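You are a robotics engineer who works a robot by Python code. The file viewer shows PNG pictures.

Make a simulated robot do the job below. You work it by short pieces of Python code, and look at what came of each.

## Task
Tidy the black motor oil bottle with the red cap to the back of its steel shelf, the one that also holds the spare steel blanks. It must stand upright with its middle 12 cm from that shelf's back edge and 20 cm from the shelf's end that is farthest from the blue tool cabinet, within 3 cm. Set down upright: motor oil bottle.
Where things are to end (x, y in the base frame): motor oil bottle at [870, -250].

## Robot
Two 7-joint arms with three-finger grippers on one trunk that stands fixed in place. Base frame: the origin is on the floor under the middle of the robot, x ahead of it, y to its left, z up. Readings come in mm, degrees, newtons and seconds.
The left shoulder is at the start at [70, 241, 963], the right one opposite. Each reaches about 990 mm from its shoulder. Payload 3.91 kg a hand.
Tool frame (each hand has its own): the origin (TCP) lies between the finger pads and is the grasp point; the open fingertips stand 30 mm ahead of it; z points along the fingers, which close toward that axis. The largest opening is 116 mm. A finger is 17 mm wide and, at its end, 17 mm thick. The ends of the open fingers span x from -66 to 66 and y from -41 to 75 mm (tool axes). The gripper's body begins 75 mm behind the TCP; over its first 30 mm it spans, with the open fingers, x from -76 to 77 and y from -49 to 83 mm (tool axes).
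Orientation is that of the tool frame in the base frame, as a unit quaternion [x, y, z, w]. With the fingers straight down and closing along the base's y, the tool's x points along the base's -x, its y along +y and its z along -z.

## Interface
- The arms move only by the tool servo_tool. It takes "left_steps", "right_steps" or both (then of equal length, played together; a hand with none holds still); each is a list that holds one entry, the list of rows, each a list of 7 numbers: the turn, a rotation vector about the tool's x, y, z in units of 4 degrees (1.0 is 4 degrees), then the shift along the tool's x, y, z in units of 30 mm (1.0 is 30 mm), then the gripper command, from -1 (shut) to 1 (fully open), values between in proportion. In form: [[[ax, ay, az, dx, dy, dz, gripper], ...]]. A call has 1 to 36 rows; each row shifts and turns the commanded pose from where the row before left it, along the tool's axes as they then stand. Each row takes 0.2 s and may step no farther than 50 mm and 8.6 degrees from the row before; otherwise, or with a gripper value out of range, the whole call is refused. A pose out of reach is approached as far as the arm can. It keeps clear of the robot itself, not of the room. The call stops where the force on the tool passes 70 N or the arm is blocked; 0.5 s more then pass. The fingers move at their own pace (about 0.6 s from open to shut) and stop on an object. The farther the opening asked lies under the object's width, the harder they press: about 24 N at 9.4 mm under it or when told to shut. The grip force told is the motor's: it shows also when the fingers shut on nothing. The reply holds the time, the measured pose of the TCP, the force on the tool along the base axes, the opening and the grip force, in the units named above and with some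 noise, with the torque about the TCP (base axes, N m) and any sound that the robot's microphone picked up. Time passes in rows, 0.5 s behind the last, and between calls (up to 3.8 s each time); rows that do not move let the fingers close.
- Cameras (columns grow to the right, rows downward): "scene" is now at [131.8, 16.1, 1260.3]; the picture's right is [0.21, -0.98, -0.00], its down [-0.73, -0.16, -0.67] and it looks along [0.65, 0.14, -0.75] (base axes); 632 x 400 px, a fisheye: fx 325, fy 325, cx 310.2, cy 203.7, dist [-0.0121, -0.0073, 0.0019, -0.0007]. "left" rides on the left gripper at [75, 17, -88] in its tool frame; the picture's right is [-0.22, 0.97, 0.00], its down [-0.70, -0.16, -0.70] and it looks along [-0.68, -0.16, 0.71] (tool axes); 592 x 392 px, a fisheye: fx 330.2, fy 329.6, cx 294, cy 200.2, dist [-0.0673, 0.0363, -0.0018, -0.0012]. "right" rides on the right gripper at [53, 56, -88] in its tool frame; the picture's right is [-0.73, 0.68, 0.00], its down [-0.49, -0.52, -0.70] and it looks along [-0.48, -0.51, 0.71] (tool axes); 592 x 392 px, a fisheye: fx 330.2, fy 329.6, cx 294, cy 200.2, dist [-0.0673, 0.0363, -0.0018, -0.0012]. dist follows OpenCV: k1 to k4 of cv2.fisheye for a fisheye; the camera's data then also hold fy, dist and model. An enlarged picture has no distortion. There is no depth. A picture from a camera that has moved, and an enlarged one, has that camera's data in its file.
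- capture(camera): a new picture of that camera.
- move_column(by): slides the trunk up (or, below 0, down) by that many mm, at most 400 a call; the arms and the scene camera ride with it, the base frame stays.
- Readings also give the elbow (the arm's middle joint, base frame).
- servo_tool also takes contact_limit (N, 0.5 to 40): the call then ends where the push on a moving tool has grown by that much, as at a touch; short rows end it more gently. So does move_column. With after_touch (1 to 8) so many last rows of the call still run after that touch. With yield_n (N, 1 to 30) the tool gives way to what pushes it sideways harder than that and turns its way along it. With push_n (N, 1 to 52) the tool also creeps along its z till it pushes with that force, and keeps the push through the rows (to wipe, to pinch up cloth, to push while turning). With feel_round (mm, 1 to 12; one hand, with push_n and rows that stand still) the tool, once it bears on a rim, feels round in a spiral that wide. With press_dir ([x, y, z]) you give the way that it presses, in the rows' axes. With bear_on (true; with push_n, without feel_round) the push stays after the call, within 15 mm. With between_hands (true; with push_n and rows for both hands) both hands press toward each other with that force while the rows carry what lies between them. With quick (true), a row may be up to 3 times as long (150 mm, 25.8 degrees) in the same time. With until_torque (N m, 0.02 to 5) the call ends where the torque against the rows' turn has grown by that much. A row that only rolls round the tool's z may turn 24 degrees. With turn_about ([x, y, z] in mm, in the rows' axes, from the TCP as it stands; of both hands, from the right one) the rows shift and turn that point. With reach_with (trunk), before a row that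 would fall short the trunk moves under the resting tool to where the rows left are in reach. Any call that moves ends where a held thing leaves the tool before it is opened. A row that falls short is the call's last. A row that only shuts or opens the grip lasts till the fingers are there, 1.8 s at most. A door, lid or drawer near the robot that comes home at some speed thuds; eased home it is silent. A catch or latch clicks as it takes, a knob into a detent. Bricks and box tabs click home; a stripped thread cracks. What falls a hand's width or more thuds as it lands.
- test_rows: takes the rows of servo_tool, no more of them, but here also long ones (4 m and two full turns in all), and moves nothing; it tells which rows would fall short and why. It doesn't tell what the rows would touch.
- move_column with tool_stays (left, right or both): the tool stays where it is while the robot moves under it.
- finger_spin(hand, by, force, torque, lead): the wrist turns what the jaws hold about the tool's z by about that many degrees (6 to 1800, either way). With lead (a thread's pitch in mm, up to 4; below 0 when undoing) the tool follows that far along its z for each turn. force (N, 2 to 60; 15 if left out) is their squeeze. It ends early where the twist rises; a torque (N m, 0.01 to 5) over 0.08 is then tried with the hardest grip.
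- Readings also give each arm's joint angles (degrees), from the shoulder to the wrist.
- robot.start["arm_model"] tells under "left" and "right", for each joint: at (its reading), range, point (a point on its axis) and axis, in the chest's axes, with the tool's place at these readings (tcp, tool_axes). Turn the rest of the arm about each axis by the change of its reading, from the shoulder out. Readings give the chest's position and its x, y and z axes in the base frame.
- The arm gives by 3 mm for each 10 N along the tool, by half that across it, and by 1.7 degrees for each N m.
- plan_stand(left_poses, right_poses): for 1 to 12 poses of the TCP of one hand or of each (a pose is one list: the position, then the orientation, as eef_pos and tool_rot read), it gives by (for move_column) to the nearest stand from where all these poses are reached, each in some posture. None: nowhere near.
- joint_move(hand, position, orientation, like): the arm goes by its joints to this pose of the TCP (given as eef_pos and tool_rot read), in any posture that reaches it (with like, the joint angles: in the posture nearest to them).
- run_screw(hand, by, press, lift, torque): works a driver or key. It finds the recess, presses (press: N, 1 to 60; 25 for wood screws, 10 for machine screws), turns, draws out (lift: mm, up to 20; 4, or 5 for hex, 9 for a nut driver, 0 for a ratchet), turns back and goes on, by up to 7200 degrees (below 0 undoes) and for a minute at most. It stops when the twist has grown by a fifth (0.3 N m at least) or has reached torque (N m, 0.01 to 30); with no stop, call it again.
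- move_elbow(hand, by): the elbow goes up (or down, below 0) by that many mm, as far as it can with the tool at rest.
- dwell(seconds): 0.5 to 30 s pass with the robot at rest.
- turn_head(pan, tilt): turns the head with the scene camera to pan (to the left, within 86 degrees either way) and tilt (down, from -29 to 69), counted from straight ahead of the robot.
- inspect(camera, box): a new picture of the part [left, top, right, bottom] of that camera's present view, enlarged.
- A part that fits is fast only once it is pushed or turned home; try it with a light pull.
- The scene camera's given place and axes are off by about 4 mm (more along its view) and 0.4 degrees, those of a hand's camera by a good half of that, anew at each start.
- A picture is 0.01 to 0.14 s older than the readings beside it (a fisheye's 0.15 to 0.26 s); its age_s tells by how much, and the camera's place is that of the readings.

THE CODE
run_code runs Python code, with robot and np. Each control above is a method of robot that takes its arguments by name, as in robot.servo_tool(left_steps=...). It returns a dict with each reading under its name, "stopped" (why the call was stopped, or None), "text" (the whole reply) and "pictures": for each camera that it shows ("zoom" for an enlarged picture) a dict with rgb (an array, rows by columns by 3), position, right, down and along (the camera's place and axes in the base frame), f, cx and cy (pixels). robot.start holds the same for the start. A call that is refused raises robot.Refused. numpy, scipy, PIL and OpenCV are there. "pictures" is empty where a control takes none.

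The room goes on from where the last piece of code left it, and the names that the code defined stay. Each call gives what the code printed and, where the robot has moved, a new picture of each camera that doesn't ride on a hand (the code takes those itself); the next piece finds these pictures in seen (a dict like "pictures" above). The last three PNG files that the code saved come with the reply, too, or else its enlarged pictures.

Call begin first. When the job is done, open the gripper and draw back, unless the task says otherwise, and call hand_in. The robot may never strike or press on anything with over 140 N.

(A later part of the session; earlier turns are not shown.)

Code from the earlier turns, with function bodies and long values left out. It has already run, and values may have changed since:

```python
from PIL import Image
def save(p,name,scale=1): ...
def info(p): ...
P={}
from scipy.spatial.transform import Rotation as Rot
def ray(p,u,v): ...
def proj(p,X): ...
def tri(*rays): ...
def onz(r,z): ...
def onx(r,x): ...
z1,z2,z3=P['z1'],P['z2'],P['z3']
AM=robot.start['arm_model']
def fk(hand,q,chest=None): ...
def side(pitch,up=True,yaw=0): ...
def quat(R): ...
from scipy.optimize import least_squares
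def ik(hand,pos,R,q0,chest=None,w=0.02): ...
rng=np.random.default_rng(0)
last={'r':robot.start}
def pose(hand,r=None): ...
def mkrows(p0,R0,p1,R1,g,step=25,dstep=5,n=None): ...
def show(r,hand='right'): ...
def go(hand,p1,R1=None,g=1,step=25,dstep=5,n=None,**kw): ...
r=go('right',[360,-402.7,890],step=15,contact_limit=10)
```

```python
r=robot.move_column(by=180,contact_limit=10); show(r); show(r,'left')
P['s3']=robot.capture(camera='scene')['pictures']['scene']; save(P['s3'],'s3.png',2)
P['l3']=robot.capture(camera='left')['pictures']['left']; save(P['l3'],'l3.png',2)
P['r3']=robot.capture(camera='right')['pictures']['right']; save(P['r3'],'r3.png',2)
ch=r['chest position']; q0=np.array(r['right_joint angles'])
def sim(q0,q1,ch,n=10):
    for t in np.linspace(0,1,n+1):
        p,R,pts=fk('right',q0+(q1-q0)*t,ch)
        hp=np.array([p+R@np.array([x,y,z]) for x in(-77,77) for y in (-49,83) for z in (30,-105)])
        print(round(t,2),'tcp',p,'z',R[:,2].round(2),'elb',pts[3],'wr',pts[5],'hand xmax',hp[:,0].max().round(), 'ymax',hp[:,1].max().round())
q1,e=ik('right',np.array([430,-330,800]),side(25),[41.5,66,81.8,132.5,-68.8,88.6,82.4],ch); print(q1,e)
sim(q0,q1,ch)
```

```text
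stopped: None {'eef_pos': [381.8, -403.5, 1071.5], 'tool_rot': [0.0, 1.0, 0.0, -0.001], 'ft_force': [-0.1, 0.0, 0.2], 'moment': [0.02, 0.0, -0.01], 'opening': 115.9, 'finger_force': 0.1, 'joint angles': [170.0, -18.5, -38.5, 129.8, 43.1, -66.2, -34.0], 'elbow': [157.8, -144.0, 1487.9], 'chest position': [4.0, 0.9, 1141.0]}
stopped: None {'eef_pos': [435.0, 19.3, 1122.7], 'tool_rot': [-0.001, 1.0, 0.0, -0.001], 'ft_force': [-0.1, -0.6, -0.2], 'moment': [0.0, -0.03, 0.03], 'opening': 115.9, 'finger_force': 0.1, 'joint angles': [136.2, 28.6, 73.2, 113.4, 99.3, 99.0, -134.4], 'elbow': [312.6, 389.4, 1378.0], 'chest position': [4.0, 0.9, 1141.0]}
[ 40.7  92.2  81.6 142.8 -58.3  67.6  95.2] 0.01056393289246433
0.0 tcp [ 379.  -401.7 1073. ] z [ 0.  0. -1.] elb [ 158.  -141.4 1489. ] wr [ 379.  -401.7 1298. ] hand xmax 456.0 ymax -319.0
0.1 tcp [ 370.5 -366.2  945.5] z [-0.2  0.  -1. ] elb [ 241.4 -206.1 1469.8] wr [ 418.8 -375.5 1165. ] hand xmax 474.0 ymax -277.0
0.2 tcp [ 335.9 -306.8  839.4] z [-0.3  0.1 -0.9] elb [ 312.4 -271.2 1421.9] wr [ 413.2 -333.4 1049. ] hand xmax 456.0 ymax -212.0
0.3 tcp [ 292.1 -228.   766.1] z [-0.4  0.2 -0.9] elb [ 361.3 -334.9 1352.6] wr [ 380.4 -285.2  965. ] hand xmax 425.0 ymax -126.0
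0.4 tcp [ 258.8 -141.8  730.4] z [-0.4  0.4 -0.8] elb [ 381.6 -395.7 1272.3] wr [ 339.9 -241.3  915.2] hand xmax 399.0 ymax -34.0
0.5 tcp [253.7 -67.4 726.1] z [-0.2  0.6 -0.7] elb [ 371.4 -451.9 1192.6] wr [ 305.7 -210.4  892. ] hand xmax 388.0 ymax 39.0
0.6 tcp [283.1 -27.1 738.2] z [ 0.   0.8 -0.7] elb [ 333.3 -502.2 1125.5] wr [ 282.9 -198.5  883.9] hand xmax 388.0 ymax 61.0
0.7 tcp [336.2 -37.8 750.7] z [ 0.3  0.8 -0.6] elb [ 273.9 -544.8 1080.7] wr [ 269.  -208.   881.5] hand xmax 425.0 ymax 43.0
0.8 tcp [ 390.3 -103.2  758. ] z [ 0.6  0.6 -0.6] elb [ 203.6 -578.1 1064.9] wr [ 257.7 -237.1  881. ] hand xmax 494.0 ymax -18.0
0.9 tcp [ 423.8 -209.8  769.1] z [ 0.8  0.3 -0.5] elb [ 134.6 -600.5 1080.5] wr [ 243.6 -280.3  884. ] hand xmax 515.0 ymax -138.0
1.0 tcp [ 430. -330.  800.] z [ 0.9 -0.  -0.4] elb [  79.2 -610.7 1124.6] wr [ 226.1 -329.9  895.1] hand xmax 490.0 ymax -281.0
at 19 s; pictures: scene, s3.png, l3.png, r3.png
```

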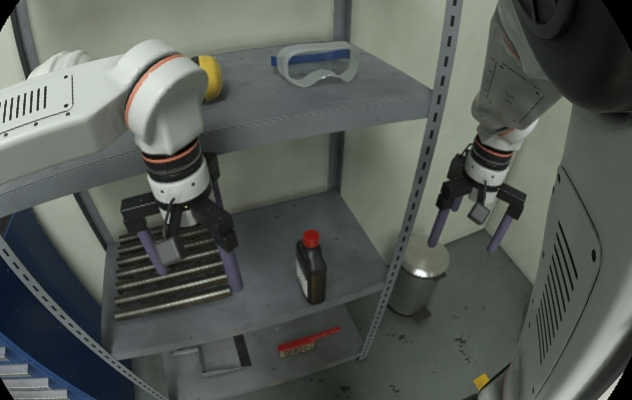

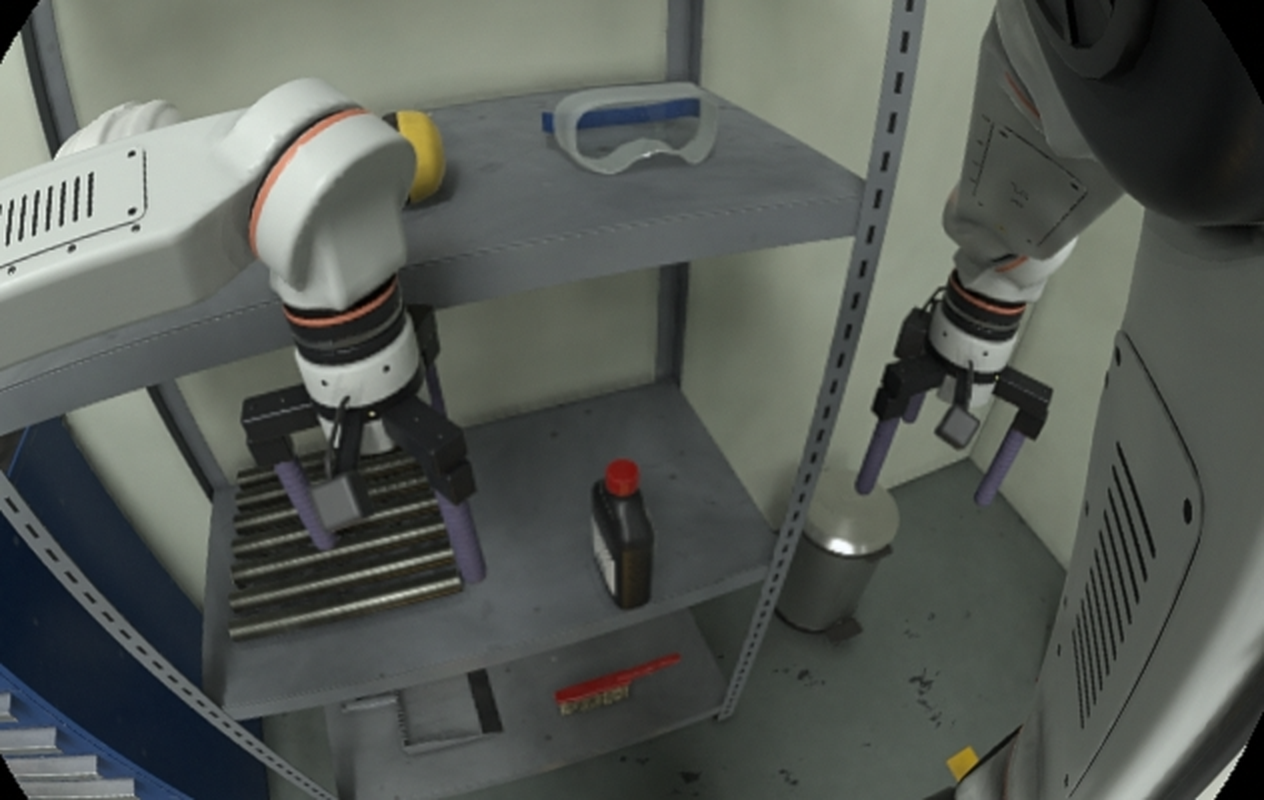

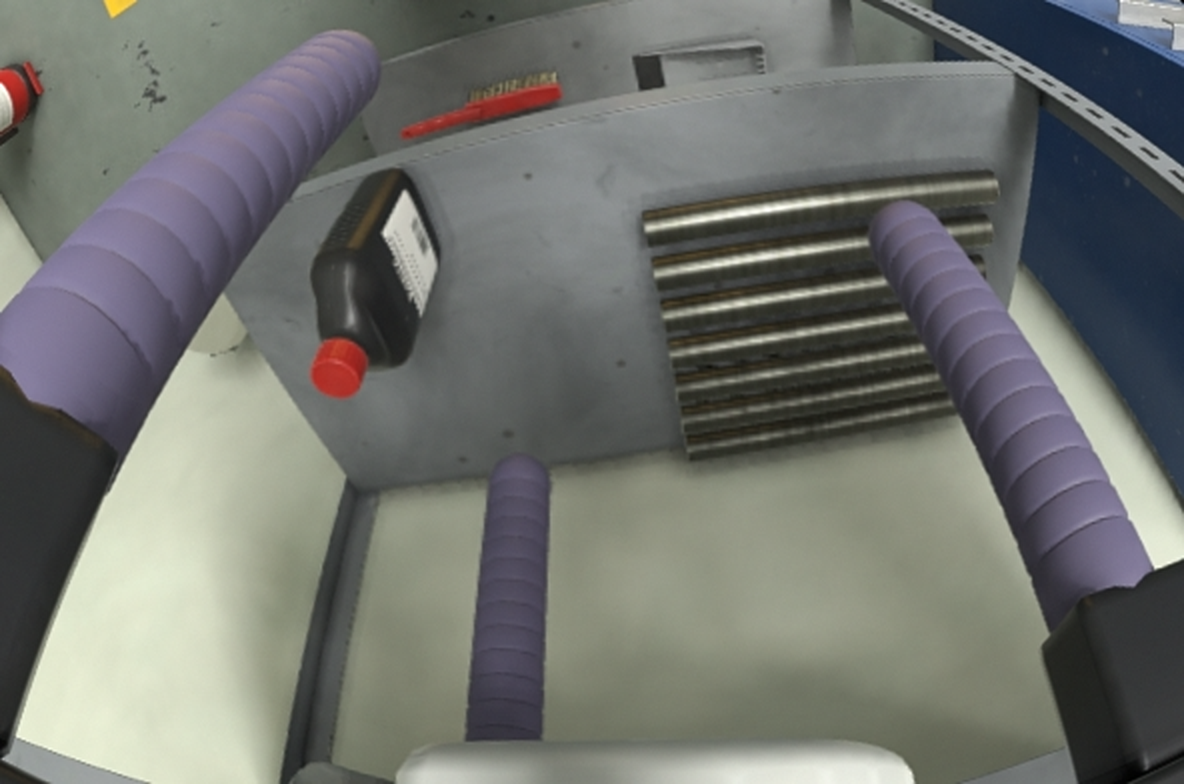

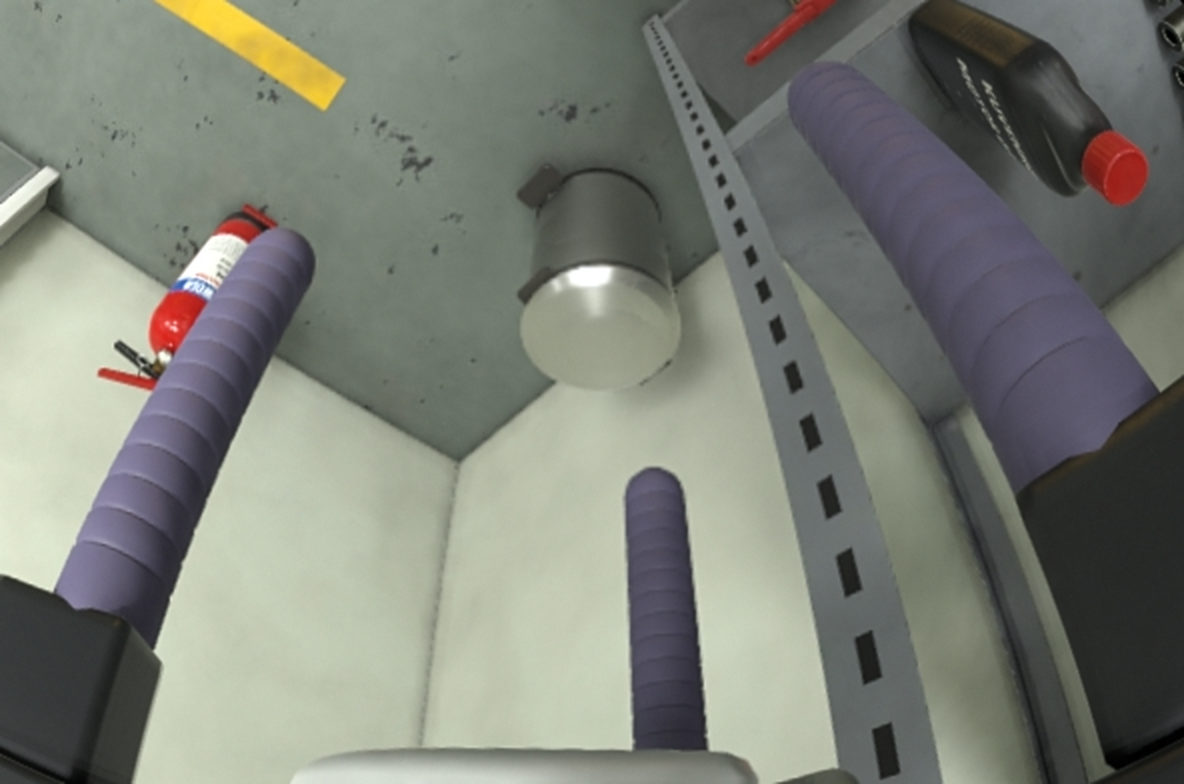

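```python
from scipy.optimize import minimize
rg=np.array(AM['right']['range'])
def handpts(p,R): return np.array([p+R@np.array([x,y,z]) for x in(-77,77) for y in (-49,83) for z in (30,-105)])
def pen(q):
    p,R,pts=fk('right',q,ch); hp=handpts(p,R)
    return np.r_[np.maximum(hp[:,0]-480,0),np.maximum(220-hp[:,0],0),np.maximum(hp[:,1]+120,0),max(pts[3][0]-400,0),max(pts[5][0]-420,0),max(pts[5][1]+260,0)]
N=4
q1,e=ik('right',np.array([420,-300,770]),side(30),[41.5,66,81.8,132.5,-68.8,88.6,82.4],ch); print(q1,e)
def res(x):
    Q=np.vstack([q0,x.reshape(N-1,7),q1]); out=[np.diff(Q,axis=0).ravel()*0.5]
    for i in range(N):
        for t in (0.33,0.66,1.0): out.append(pen(Q[i]+(Q[i+1]-Q[i])*t))
    return np.concatenate(out)
x0=np.array([q0+(q1-q0)*(i+1)/N for i in range(N-1)]).ravel()
s=least_squares(res,x0,bounds=(np.tile(rg[:,0]+3,N-1),np.tile(rg[:,1]-2,N-1)),max_nfev=60)
Q=np.vstack([q0,s.x.reshape(N-1,7),q1]); print(Q)
for i in range(N): sim(Q[i],Q[i+1],ch,3)
```

```text
[ 40.6  85.9  80.  142.3 -54.   72.4  88.5] 0.00875366927676342
[[170.  -18.5 -38.5 129.8  43.1 -66.2 -34. ]
 [136.2  13.2 -14.9 130.2  18.9 -28.7  -3.8]
 [103.7  44.4   9.5 124.9  -3.4  10.7  27.6]
 [ 71.1  70.7  40.  127.6 -26.5  47.5  59.3]
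 [ 40.6  85.9  80.  142.3 -54.   72.4  88.5]]
0.0 tcp [ 379.  -401.7 1073. ] z [ 0.  0. -1.] elb [ 158.  -141.4 1489. ] wr [ 379.  -401.7 1298. ] hand xmax 456.0 ymax -319.0
0.33 tcp [ 380.3 -389.7  966.1] z [-0.1  0.  -1. ] elb [ 230.6 -204.9 1475. ] wr [ 414.4 -397.5 1188.3] hand xmax 481.0 ymax -298.0
0.67 tcp [ 362.3 -361.8  866.4] z [-0.2  0.1 -1. ] elb [ 294.5 -269.  1436.6] wr [ 418.5 -382.3 1083.3] hand xmax 479.0 ymax -263.0
1.0 tcp [ 331.8 -320.7  781.3] z [-0.3  0.2 -0.9] elb [ 341.5 -332.  1378.6] wr [ 398.3 -360.4  992.6] hand xmax 461.0 ymax -214.0
0.0 tcp [ 331.8 -320.7  781.3] z [-0.3  0.2 -0.9] elb [ 341.5 -332.  1378.6] wr [ 398.3 -360.4  992.6] hand xmax 461.0 ymax -214.0
0.33 tcp [ 322.9 -277.9  713.7] z [-0.2  0.3 -0.9] elb [ 364.9 -391.1 1310.7] wr [ 377.6 -339.7  923.1] hand xmax 456.0 ymax -163.0
0.67 tcp [ 318.9 -241.2  661.1] z [-0.1  0.4 -0.9] elb [ 364.  -445.8 1239.5] wr [ 349.9 -323.7  868.1] hand xmax 445.0 ymax -125.0
1.0 tcp [ 322.6 -225.   620.4] z [ 0.   0.4 -0.9] elb [ 339.1 -494.7 1173.7] wr [ 319.7 -317.3  825.5] hand xmax 428.0 ymax -120.0
0.0 tcp [ 322.6 -225.   620.4] z [ 0.   0.4 -0.9] elb [ 339.1 -494.7 1173.7] wr [ 319.7 -317.3  825.5] hand xmax 428.0 ymax -120.0
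0.33 tcp [ 324.1 -202.9  605.8] z [ 0.2  0.4 -0.9] elb [ 302.7 -529.3 1122.2] wr [ 287.8 -300.2  805.5] hand xmax 415.0 ymax -120.0
0.67 tcp [ 335.  -215.4  599.5] z [ 0.3  0.4 -0.9] elb [ 253.4 -558.6 1087.2] wr [ 261.2 -298.3  795.3] hand xmax 441.0 ymax -120.0
1.0 tcp [ 345.3 -264.6  599.8] z [ 0.5  0.2 -0.8] elb [ 197.1 -582.1 1072. ] wr [ 238.1 -312.1  791.8] hand xmax 459.0 ymax -172.0
0.0 tcp [ 345.3 -264.6  599.8] z [ 0.5  0.2 -0.8] elb [ 197.1 -582.1 1072. ] wr [ 238.1 -312.1  791.8] hand xmax 459.0 ymax -172.0
0.33 tcp [ 372.4 -259.9  646.8] z [ 0.6  0.2 -0.8] elb [ 163.  -592.  1068.1] wr [ 232.2 -298.9  818.4] hand xmax 478.0 ymax -178.0
0.67 tcp [ 399.1 -275.1  703.9] z [ 0.8  0.1 -0.7] elb [ 131.2 -600.3 1075.7] wr [ 228.5 -296.5  849.1] hand xmax 487.0 ymax -208.0
1.0 tcp [ 420. -300.  770.] z [ 0.9 -0.  -0.5] elb [ 104.6 -606.5 1093.5] wr [ 225.2 -299.9  882.5] hand xmax 484.0 ymax -251.0
at 19 s; pictures: none, as the robot has not moved
```

```python
r=robot.turn_head(pan=-80,tilt=35)
p=robot.capture(camera='scene')['pictures']['scene']; save(p,'a.png',2)
r=robot.turn_head(pan=-25,tilt=55); show(r)
```

```text
stopped: None {'eef_pos': [381.6, -403.9, 1071.8], 'tool_rot': [0.0, 1.0, 0.0, -0.001], 'ft_force': [-0.7, -1.0, 0.6], 'moment': [0.02, 0.03, 0.03], 'opening': 115.9, 'finger_force': 0.2, 'joint angles': [170.1, -18.5, -38.6, 129.8, 43.1, -66.2, -34.0], 'elbow': [157.8, -144.0, 1487.9], 'chest position': [4.0, 0.9, 1141.0]}
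at 22 s; pictures: scene, a.png
```

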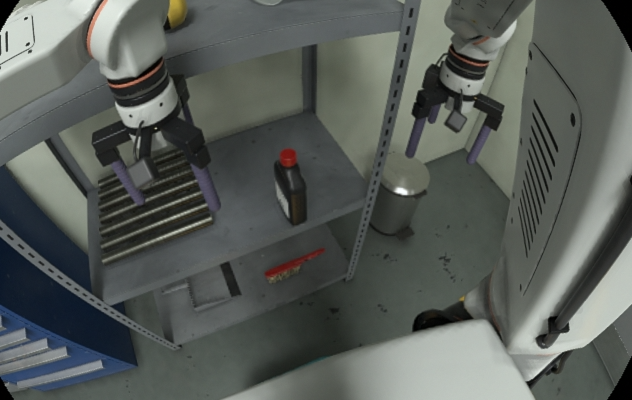

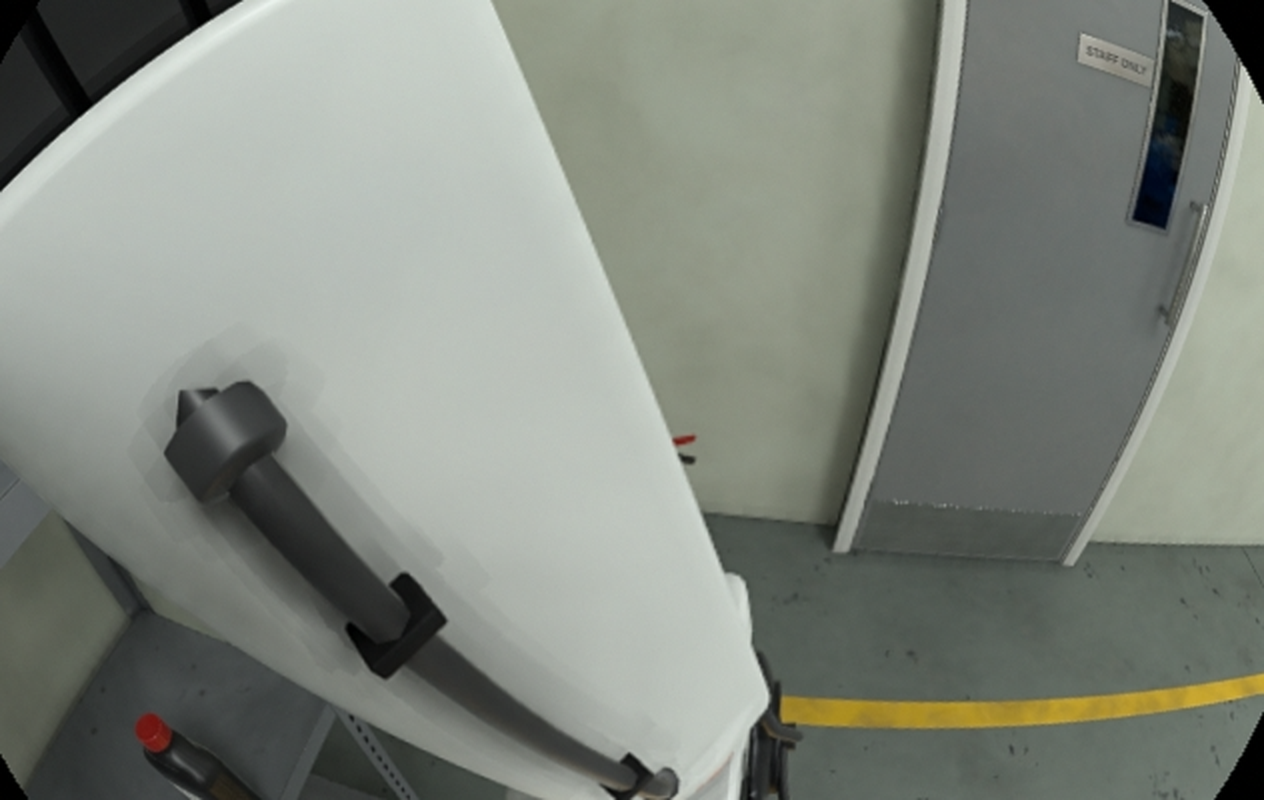

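```python
def leg(q):
    p,R,_=fk('right',q,last['r']['chest position'])
    r=robot.joint_move(hand='right',position=p.tolist(),orientation=quat(R),like=[float(x) for x in q]); show(r)
    d=np.abs(np.array(r['right_joint angles'])-q).max(); print('dev',d)
    return d<15 and not r['stopped']
ok=leg(Q[1]) and leg(Q[2])
```

```text
stopped: None {'eef_pos': [331.9, -320.9, 781.9], 'tool_rot': [0.173, 0.969, 0.062, -0.164], 'ft_force': [0.6, -0.3, -0.2], 'moment': [-0.01, -0.01, -0.01], 'opening': 115.9, 'finger_force': 0.1, 'joint angles': [136.4, 12.9, -14.8, 130.6, 19.3, -28.4, -4.1], 'elbow': [339.8, -331.4, 1378.9], 'chest position': [3.3, -0.2, 1141.0]}
dev 0.397277851921217
stopped: None {'eef_pos': [321.2, -226.0, 620.0], 'tool_rot': [0.554, 0.806, 0.176, -0.113], 'ft_force': [0.1, -0.4, -0.3], 'moment': [-0.04, -0.03, -0.02], 'opening': 115.9, 'finger_force': 0.0, 'joint angles': [103.0, 44.4, 9.6, 124.9, -5.6, 11.6, 29.2], 'elbow': [335.6, -494.5, 1173.4], 'chest position': [4.4, -0.4, 1145.4]}
dev 2.155304648357587
at 28 s; pictures: scene
```

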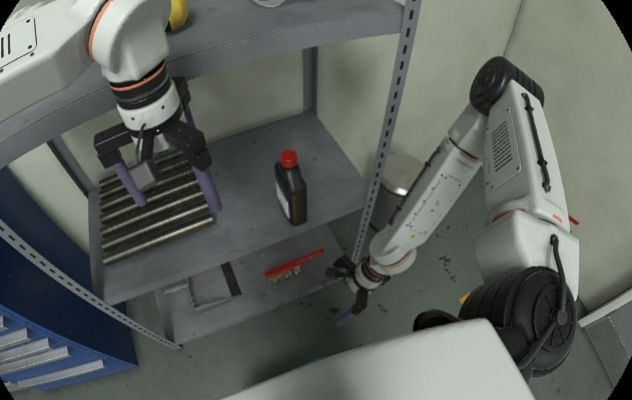

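```python
ok=leg(Q[3]) and leg(Q[4])
if ok:
    r=go('right',[470,-222,785],side(18),step=15,dstep=3)
    P['r4']=robot.capture(camera='right')['pictures']['right']; save(P['r4'],'r4.png',2)
    P['l4']=robot.capture(camera='left')['pictures']['left']; save(P['l4'],'l4.png',2)
```

```text
stopped: None {'eef_pos': [345.7, -266.9, 604.4], 'tool_rot': [0.888, 0.374, 0.269, -0.006], 'ft_force': [0.1, 0.8, 0.1], 'moment': [0.03, 0.01, -0.01], 'opening': 115.9, 'finger_force': 0.1, 'joint angles': [71.0, 71.4, 40.5, 128.2, -25.8, 47.5, 57.9], 'elbow': [195.1, -585.4, 1077.8], 'chest position': [3.6, -1.7, 1144.1]}
dev 1.3532133847365984
stopped: None {'eef_pos': [419.2, -303.2, 773.5], 'tool_rot': [0.867, -0.001, 0.499, -0.003], 'ft_force': [-0.2, 0.2, 0.3], 'moment': [0.02, -0.02, 0.02], 'opening': 115.9, 'finger_force': 0.2, 'joint angles': [54.0, 87.0, 67.0, 143.5, -53.5, 72.2, 89.1], 'elbow': [103.1, -609.3, 1100.7], 'chest position': [4.0, -1.2, 1138.8]}
dev 13.362755972431536
stopped: None {'eef_pos': [471.3, -223.0, 782.7], 'tool_rot': [0.808, 0.0, 0.589, 0.001], 'ft_force': [0.0, -0.3, 0.5], 'moment': [-0.01, 0.04, 0.03], 'opening': 115.9, 'finger_force': 0.0, 'joint angles': [53.5, 66.8, 68.5, 137.1, -67.4, 94.1, 81.4], 'elbow': [201.1, -569.1, 1024.5], "right joints allow a turn about the tool's z of": [90.0, -320.0], 'chest position': [2.7, -0.6, 1138.3]}
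at 35 s; pictures: scene, r4.png, l4.png
```

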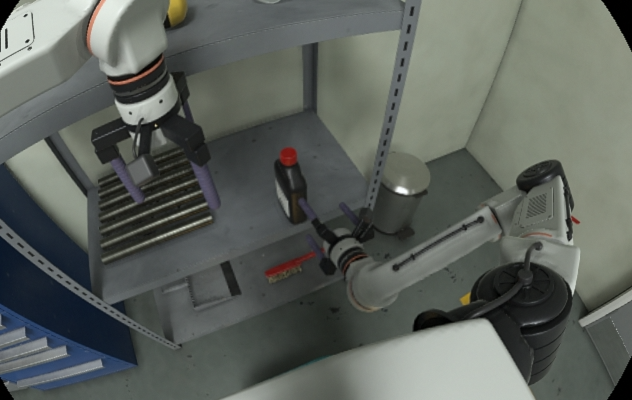

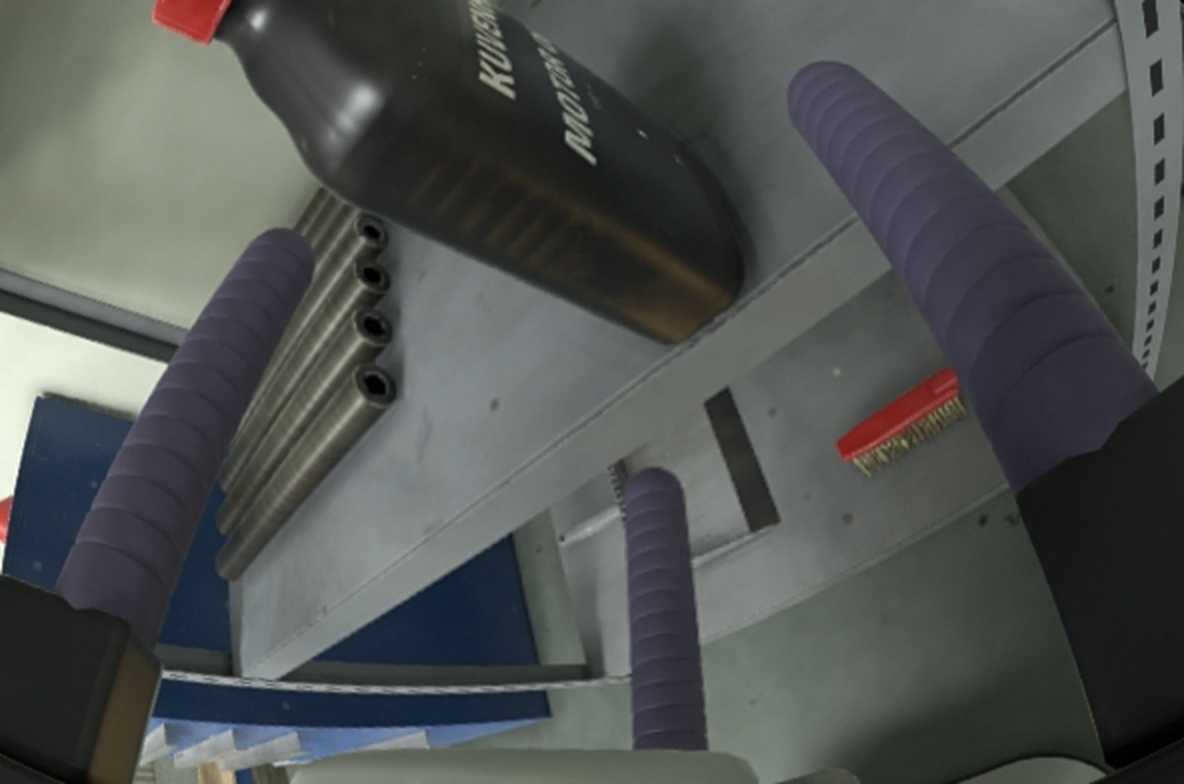

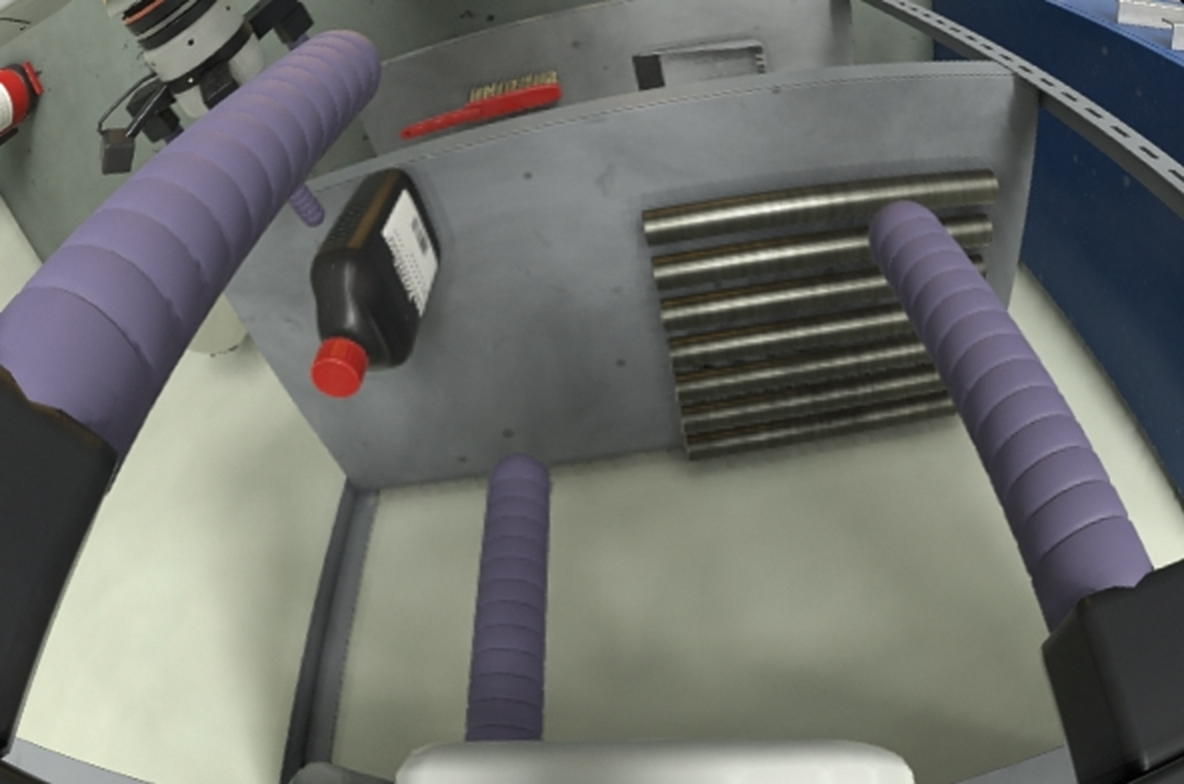

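```python
from PIL import ImageDraw
r4=P['r4']
print('spot',tri(ray(r4,495/2,404/2),ray(z3,503,164),ray(P['left'],509/2,287/2),ray(z1,56,538),ray(P['l4'],528/2,175/2)))
print('white dot',tri(ray(r4,643/2,133/2),ray(z3,242,440)))
print('K bottom',tri(ray(r4,514/2,98/2),ray(z3,321,401)))
print('M bottom',tri(ray(r4,595/2,163/2),ray(z3,275,381)))
print('back spot',tri(ray(z2,514,430),ray(z1,208,58),ray(P['l4'],462/2,459/2)))
print('back spot2',tri(ray(z1,118,108),ray(P['l4'],508/2,433/2)))
def overlay(p,name,c,sc=1,hx=58,hy=28,z0=662,z1_=797,zc=885):
    im=Image.fromarray(p['rgb']).resize((int(p['rgb'].shape[1]*sc),int(p['rgb'].shape[0]*sc)),Image.LANCZOS); d=ImageDraw.Draw(im)
    def line(a,b,col):
        pts=[tuple((proj(p,np.array(a)+(np.array(b)-np.array(a))*t)+0.5)*sc-0.5) for t in np.linspace(0,1,12)]; d.line(pts,fill=col,width=1)
    C=[(c[0]-hx,c[1]-hy),(c[0]+hx,c[1]-hy),(c[0]+hx,c[1]+hy),(c[0]-hx,c[1]+hy)]
    for i in range(4):
        a,b=C[i],C[(i+1)%4]
        line((*a,z0),(*b,z0),'lime'); line((*a,z1_),(*b,z1_),'lime'); line((*a,z0),(*a,z1_),'lime')
    for t in np.linspace(0,2*np.pi,17)[:-1]:
        line((c[0]+19*np.cos(t),c[1]+19*np.sin(t),zc),(c[0]+19*np.cos(t+.39),c[1]+19*np.sin(t+.39),zc),'cyan')
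    for a,b in [((555,-450,z0),(555,100,z0)),((990,-450,z0),(990,100,z0)),((555,-450,z0),(990,-450,z0))]: line(a,b,'yellow')
    im.save(name)
overlay(r4,'o1.png',(614,-208),2); overlay(z1,'o2.png',(614,-208),1.3); overlay(z2,'o3.png',(614,-208),1.3)
```

```text
spot (array([595.5, -72.7, 662.8]), [2.4, 2.8, 1.5, 3.4, 3.3])
white dot (array([ 614.9, -228. ,  707.3]), [3.1, 3.1])
K bottom (array([ 571.9, -225.5,  779.6]), [3.9, 3.9])
M bottom (array([ 565.9, -223.6,  746.6]), [3.4, 3.4])
back spot (array([ 957.1, -266.5,  659. ]), [1.8, 1.5, 1.6])
back spot2 (array([ 926.5, -194.5,  655. ]), [2.3, 2.3])
at 35 s; pictures: o1.png, o2.png, o3.png
```

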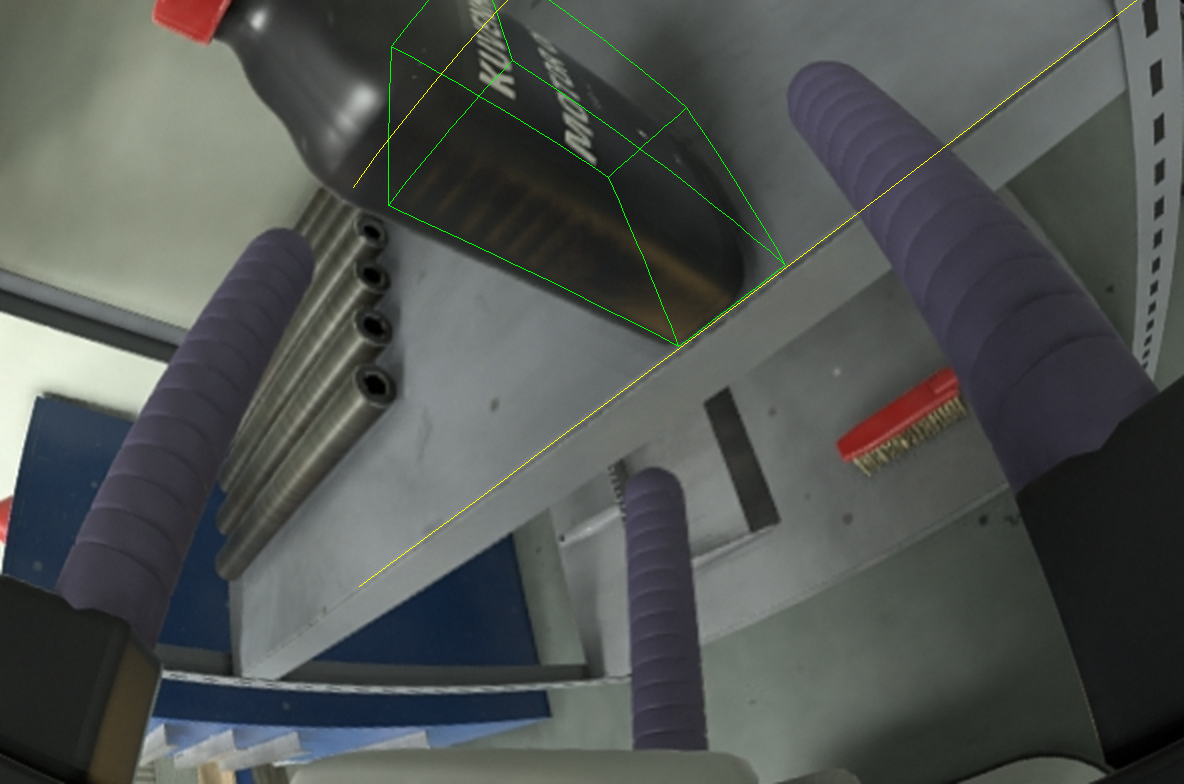

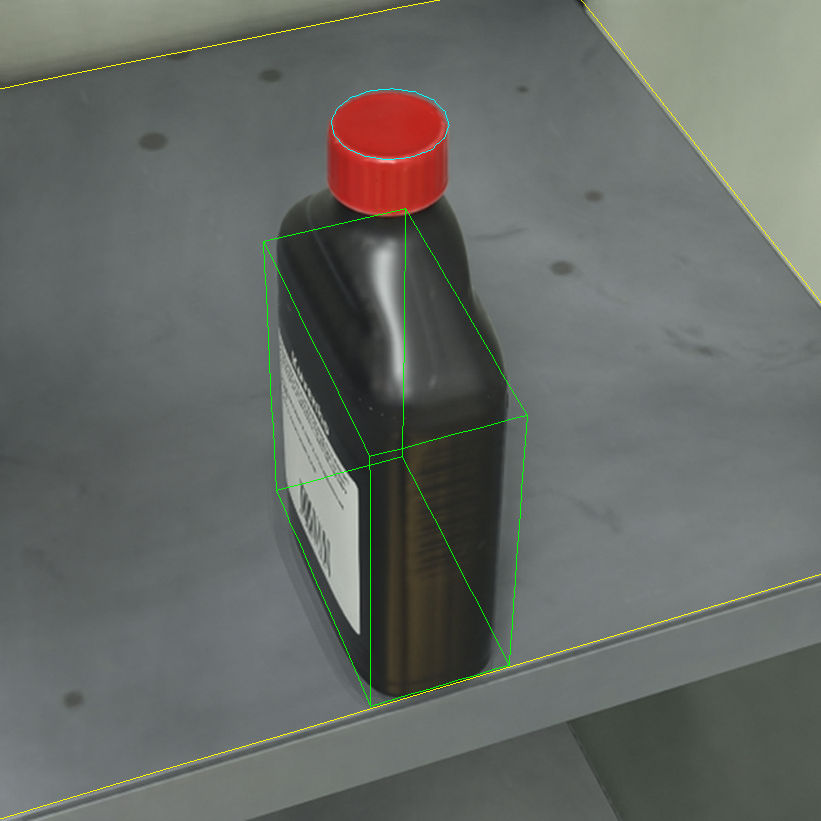

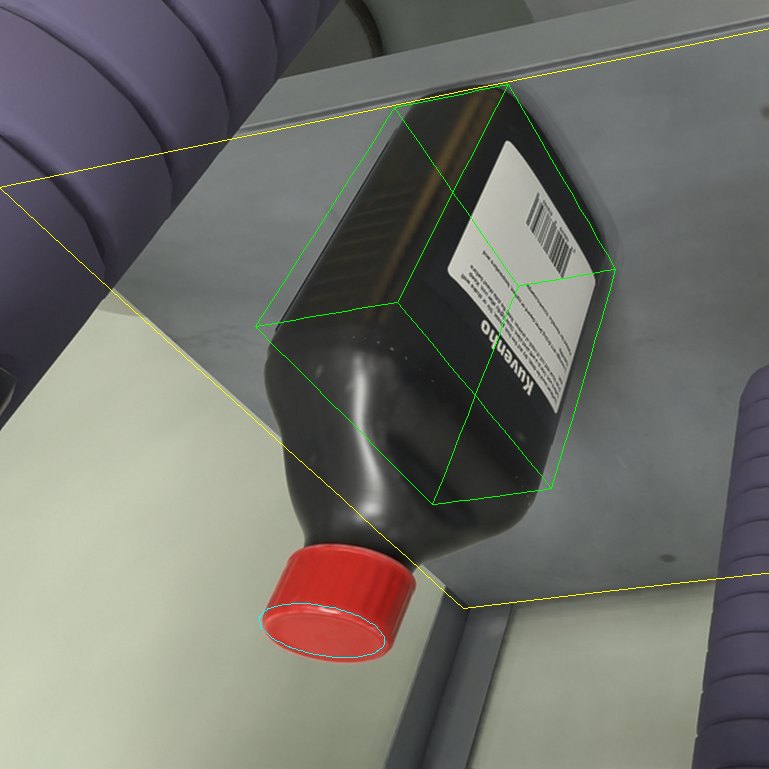

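```python
Rg=side(12); G=np.array([603,-191,749.])
r=go('right',G-Rg[:,2]*95,Rg,step=10,dstep=2)
r=go('right',G-Rg[:,2]*95,Rg,n=2)
r=robot.turn_head(pan=-25,tilt=55)
r=robot.inspect(camera='scene',box=[245,135,385,275]); save(r['pictures']['zoom'],'a.png',1.3)
P['r5']=robot.capture(camera='right')['pictures']['right']; overlay(P['r5'],'b.png',(614,-206),2,hy=27,z0=660,z1_=812)
```

```text
stopped: None {'eef_pos': [511.0, -190.3, 769.4], 'tool_rot': [0.777, 0.0, 0.629, 0.002], 'ft_force': [-0.4, 0.4, -0.4], 'moment': [-0.01, 0.01, -0.03], 'opening': 115.9, 'finger_force': 0.1, 'joint angles': [51.7, 57.5, 71.1, 128.4, -72.2, 98.0, 81.0], 'elbow': [242.3, -541.2, 990.8], "right joints allow a turn about the tool's z of": [90.0, -320.0], 'chest position': [3.7, -1.1, 1136.4]}
stopped: None {'eef_pos': [508.7, -190.5, 769.6], 'tool_rot': [0.778, 0.0, 0.629, 0.002], 'ft_force': [0.5, 0.1, 0.4], 'moment': [0.03, 0.04, 0.02], 'opening': 115.9, 'finger_force': 0.0, 'joint angles': [51.6, 57.8, 70.9, 128.5, -72.4, 98.0, 81.2], 'elbow': [239.5, -540.4, 991.0], "right joints allow a turn about the tool's z of": [90.0, -260.0], 'chest position': [3.6, -1.1, 1136.4]}
at 38 s; pictures: scene, a.png, b.png
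```

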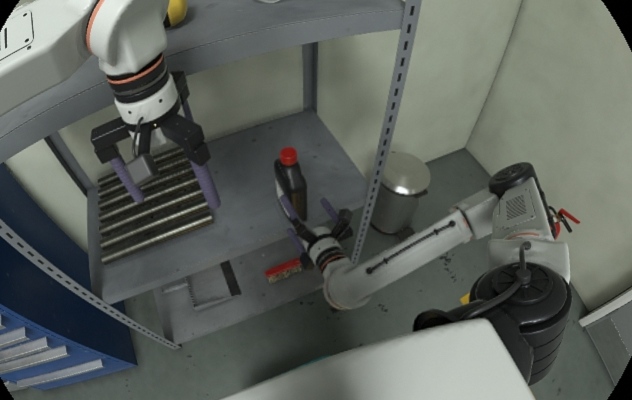

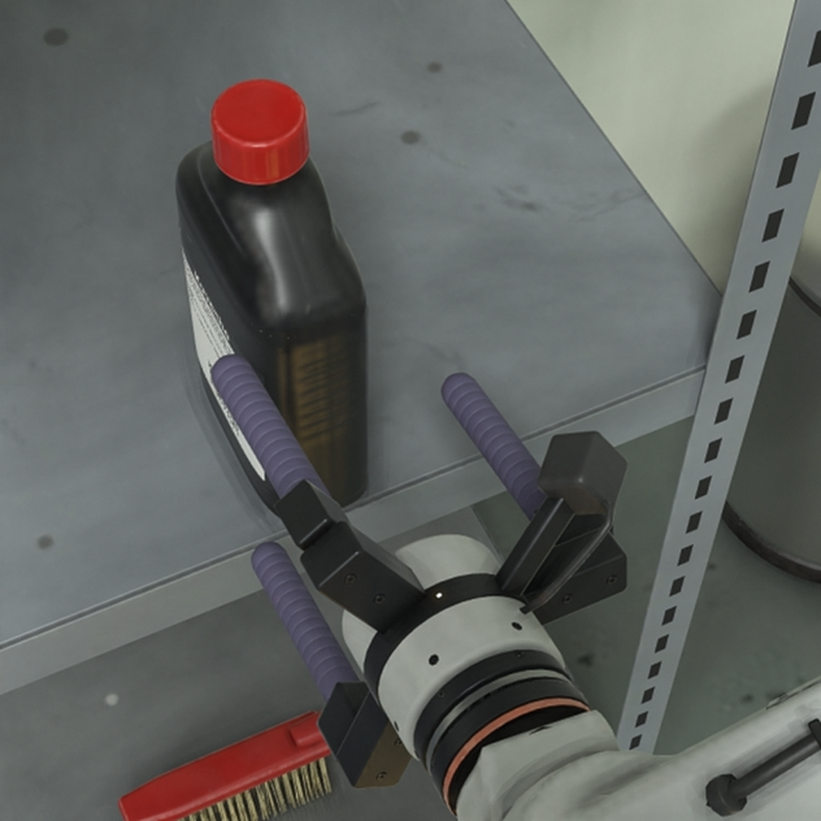

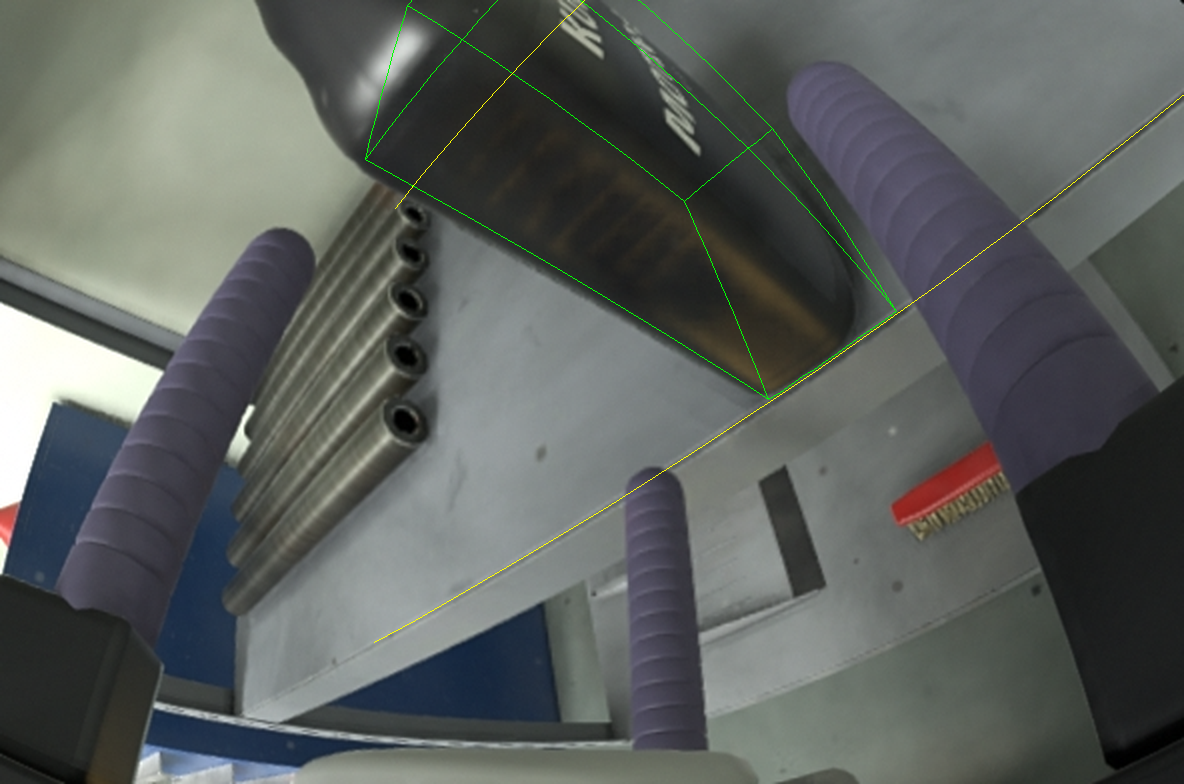

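```python
r=go('right',G,Rg,step=6,contact_limit=3)
r=robot.inspect(camera='scene',box=[235,125,375,265]); save(r['pictures']['zoom'],'a.png',1.3)
P['r6']=robot.capture(camera='right')['pictures']['right']; save(P['r6'],'b.png',2)
r=robot.inspect(camera='left',box=[110,50,260,210]); save(r['pictures']['zoom'],'c.png',1.3)
```

```text
stopped: None {'eef_pos': [602.5, -190.8, 750.1], 'tool_rot': [0.776, 0.001, 0.63, -0.005], 'ft_force': [-0.8, 0.0, -0.9], 'moment': [-0.01, 0.01, 0.0], 'opening': 115.9, 'finger_force': 0.0, 'joint angles': [56.4, 52.2, 73.7, 115.1, -61.4, 85.7, 90.0], 'elbow': [273.4, -515.0, 989.2], "right joints allow a turn about the tool's z of": [90.0, -330.0], 'chest position': [4.6, 0.7, 1137.5]}
at 42 s; pictures: scene, a.png, b.png, c.png
```

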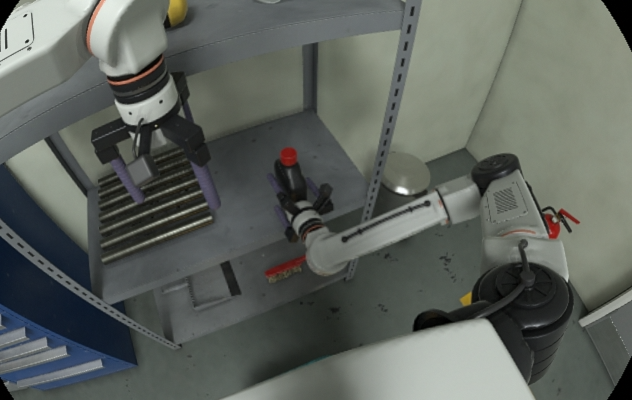

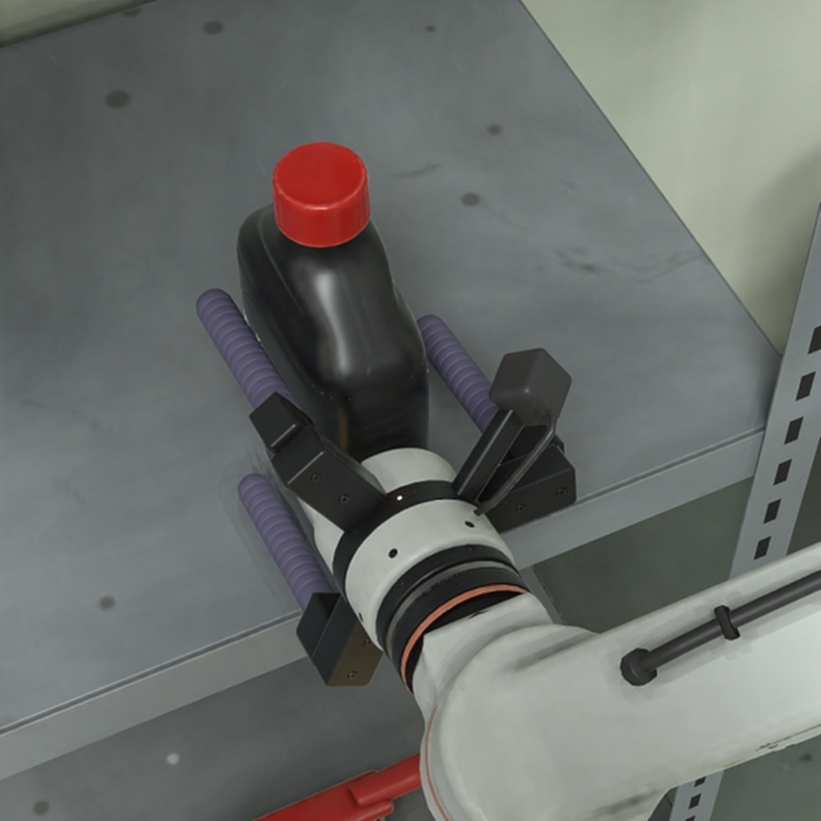

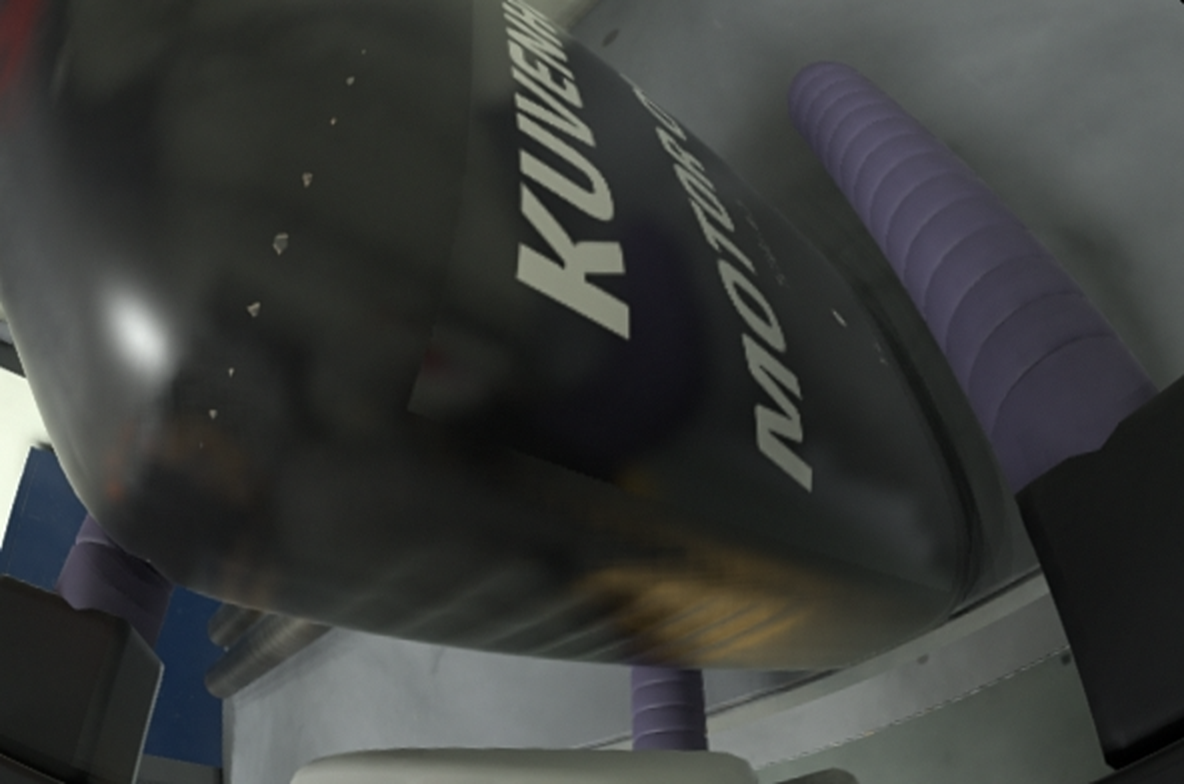

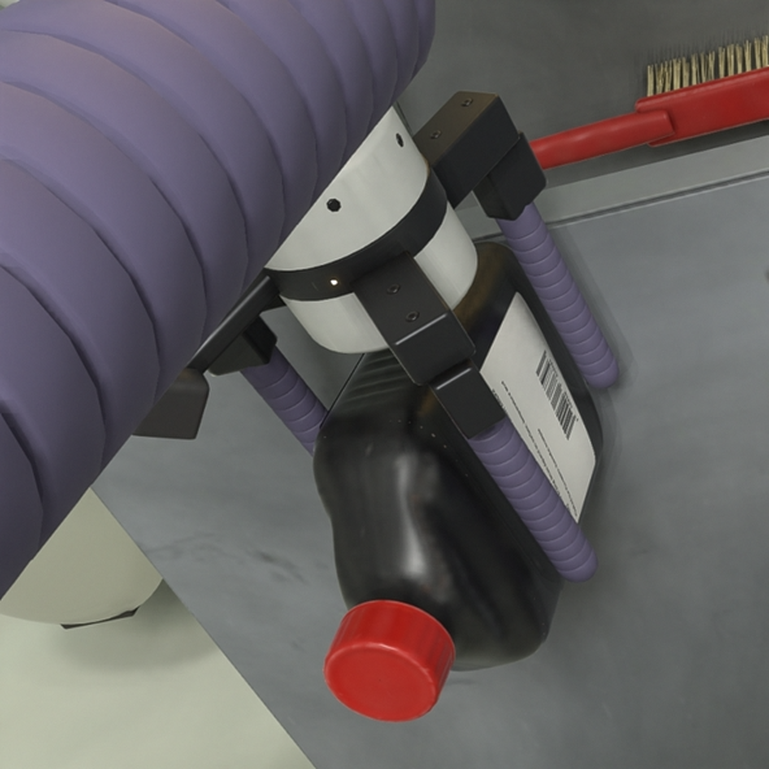

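```python
def grip(gs,hand='right'):
    r=robot.servo_tool(**{hand+'_steps':[[[0,0,0,0,0,0,float(g)] for g in gs]]}); show(r,hand); return r
r=go('right',[603,-192,749],Rg,n=2)
r=grip([0.85,0.7,0.6,0.5])
r=grip([0.43,0.37,0.31,0.31])
r=grip([0.25,0.19,0.13,0.13])
P['r7']=robot.capture(camera='right')['pictures']['right']; save(P['r7'],'b.png',2)
r=robot.inspect(camera='left',box=[110,50,260,210]); P['zl7']=r['pictures']['zoom']; save(P['zl7'],'c.png',1.3)
```

```text
stopped: None {'eef_pos': [602.8, -192.0, 748.1], 'tool_rot': [0.778, -0.001, 0.629, 0.001], 'ft_force': [0.6, -0.3, 0.0], 'moment': [-0.02, -0.02, -0.03], 'opening': 115.9, 'finger_force': 0.0, 'joint angles': [56.4, 52.1, 73.7, 115.0, -61.1, 86.2, 89.2], 'elbow': [273.5, -513.5, 992.8], "right joints allow a turn about the tool's z of": [90.0, -330.0], 'chest position': [4.5, 0.6, 1137.5]}
stopped: None {'eef_pos': [602.8, -191.0, 747.8], 'tool_rot': [0.777, 0.0, 0.63, 0.001], 'ft_force': [0.0, -0.5, 0.8], 'mean force': [0.01, -0.07, -0.14], 'moment': [0.04, 0.0, -0.03], 'opening': 86.9, 'finger_force': 0.0, 'joint angles': [56.3, 51.9, 73.7, 114.8, -61.4, 86.4, 89.3], 'elbow': [276.4, -510.3, 992.6], "right joints allow a turn about the tool's z of": [90.0, -330.0], 'chest position': [4.6, 0.7, 1137.5]}
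stopped: None {'eef_pos': [602.7, -191.0, 748.3], 'tool_rot': [0.777, 0.0, 0.63, 0.001], 'ft_force': [-0.4, 0.3, 0.3], 'mean force': [-0.36, 0.53, 0.51], 'moment': [-0.07, -0.13, 0.02], 'opening': 81.5, 'finger_force': 14.4, 'joint angles': [56.4, 52.0, 73.6, 114.9, -61.2, 86.3, 89.2], 'elbow': [276.4, -510.3, 992.6], "right joints allow a turn about the tool's z of": [90.0, -330.0], 'chest position': [4.5, 0.8, 1137.5]}
stopped: None {'eef_pos': [602.5, -191.1, 748.3], 'tool_rot': [0.777, 0.0, 0.63, 0.002], 'ft_force': [-1.2, 0.3, 0.1], 'mean force': [-0.16, 0.49, 0.96], 'moment': [-0.03, -0.18, -0.05], 'opening': 81.5, 'finger_force': 23.5, 'joint angles': [56.4, 52.0, 73.6, 114.9, -61.1, 86.4, 89.1], 'elbow': [276.4, -510.3, 992.6], "right joints allow a turn about the tool's z of": [90.0, -330.0], 'chest position': [4.5, 0.7, 1137.5]}
at 48 s; pictures: scene, b.png, c.png
```

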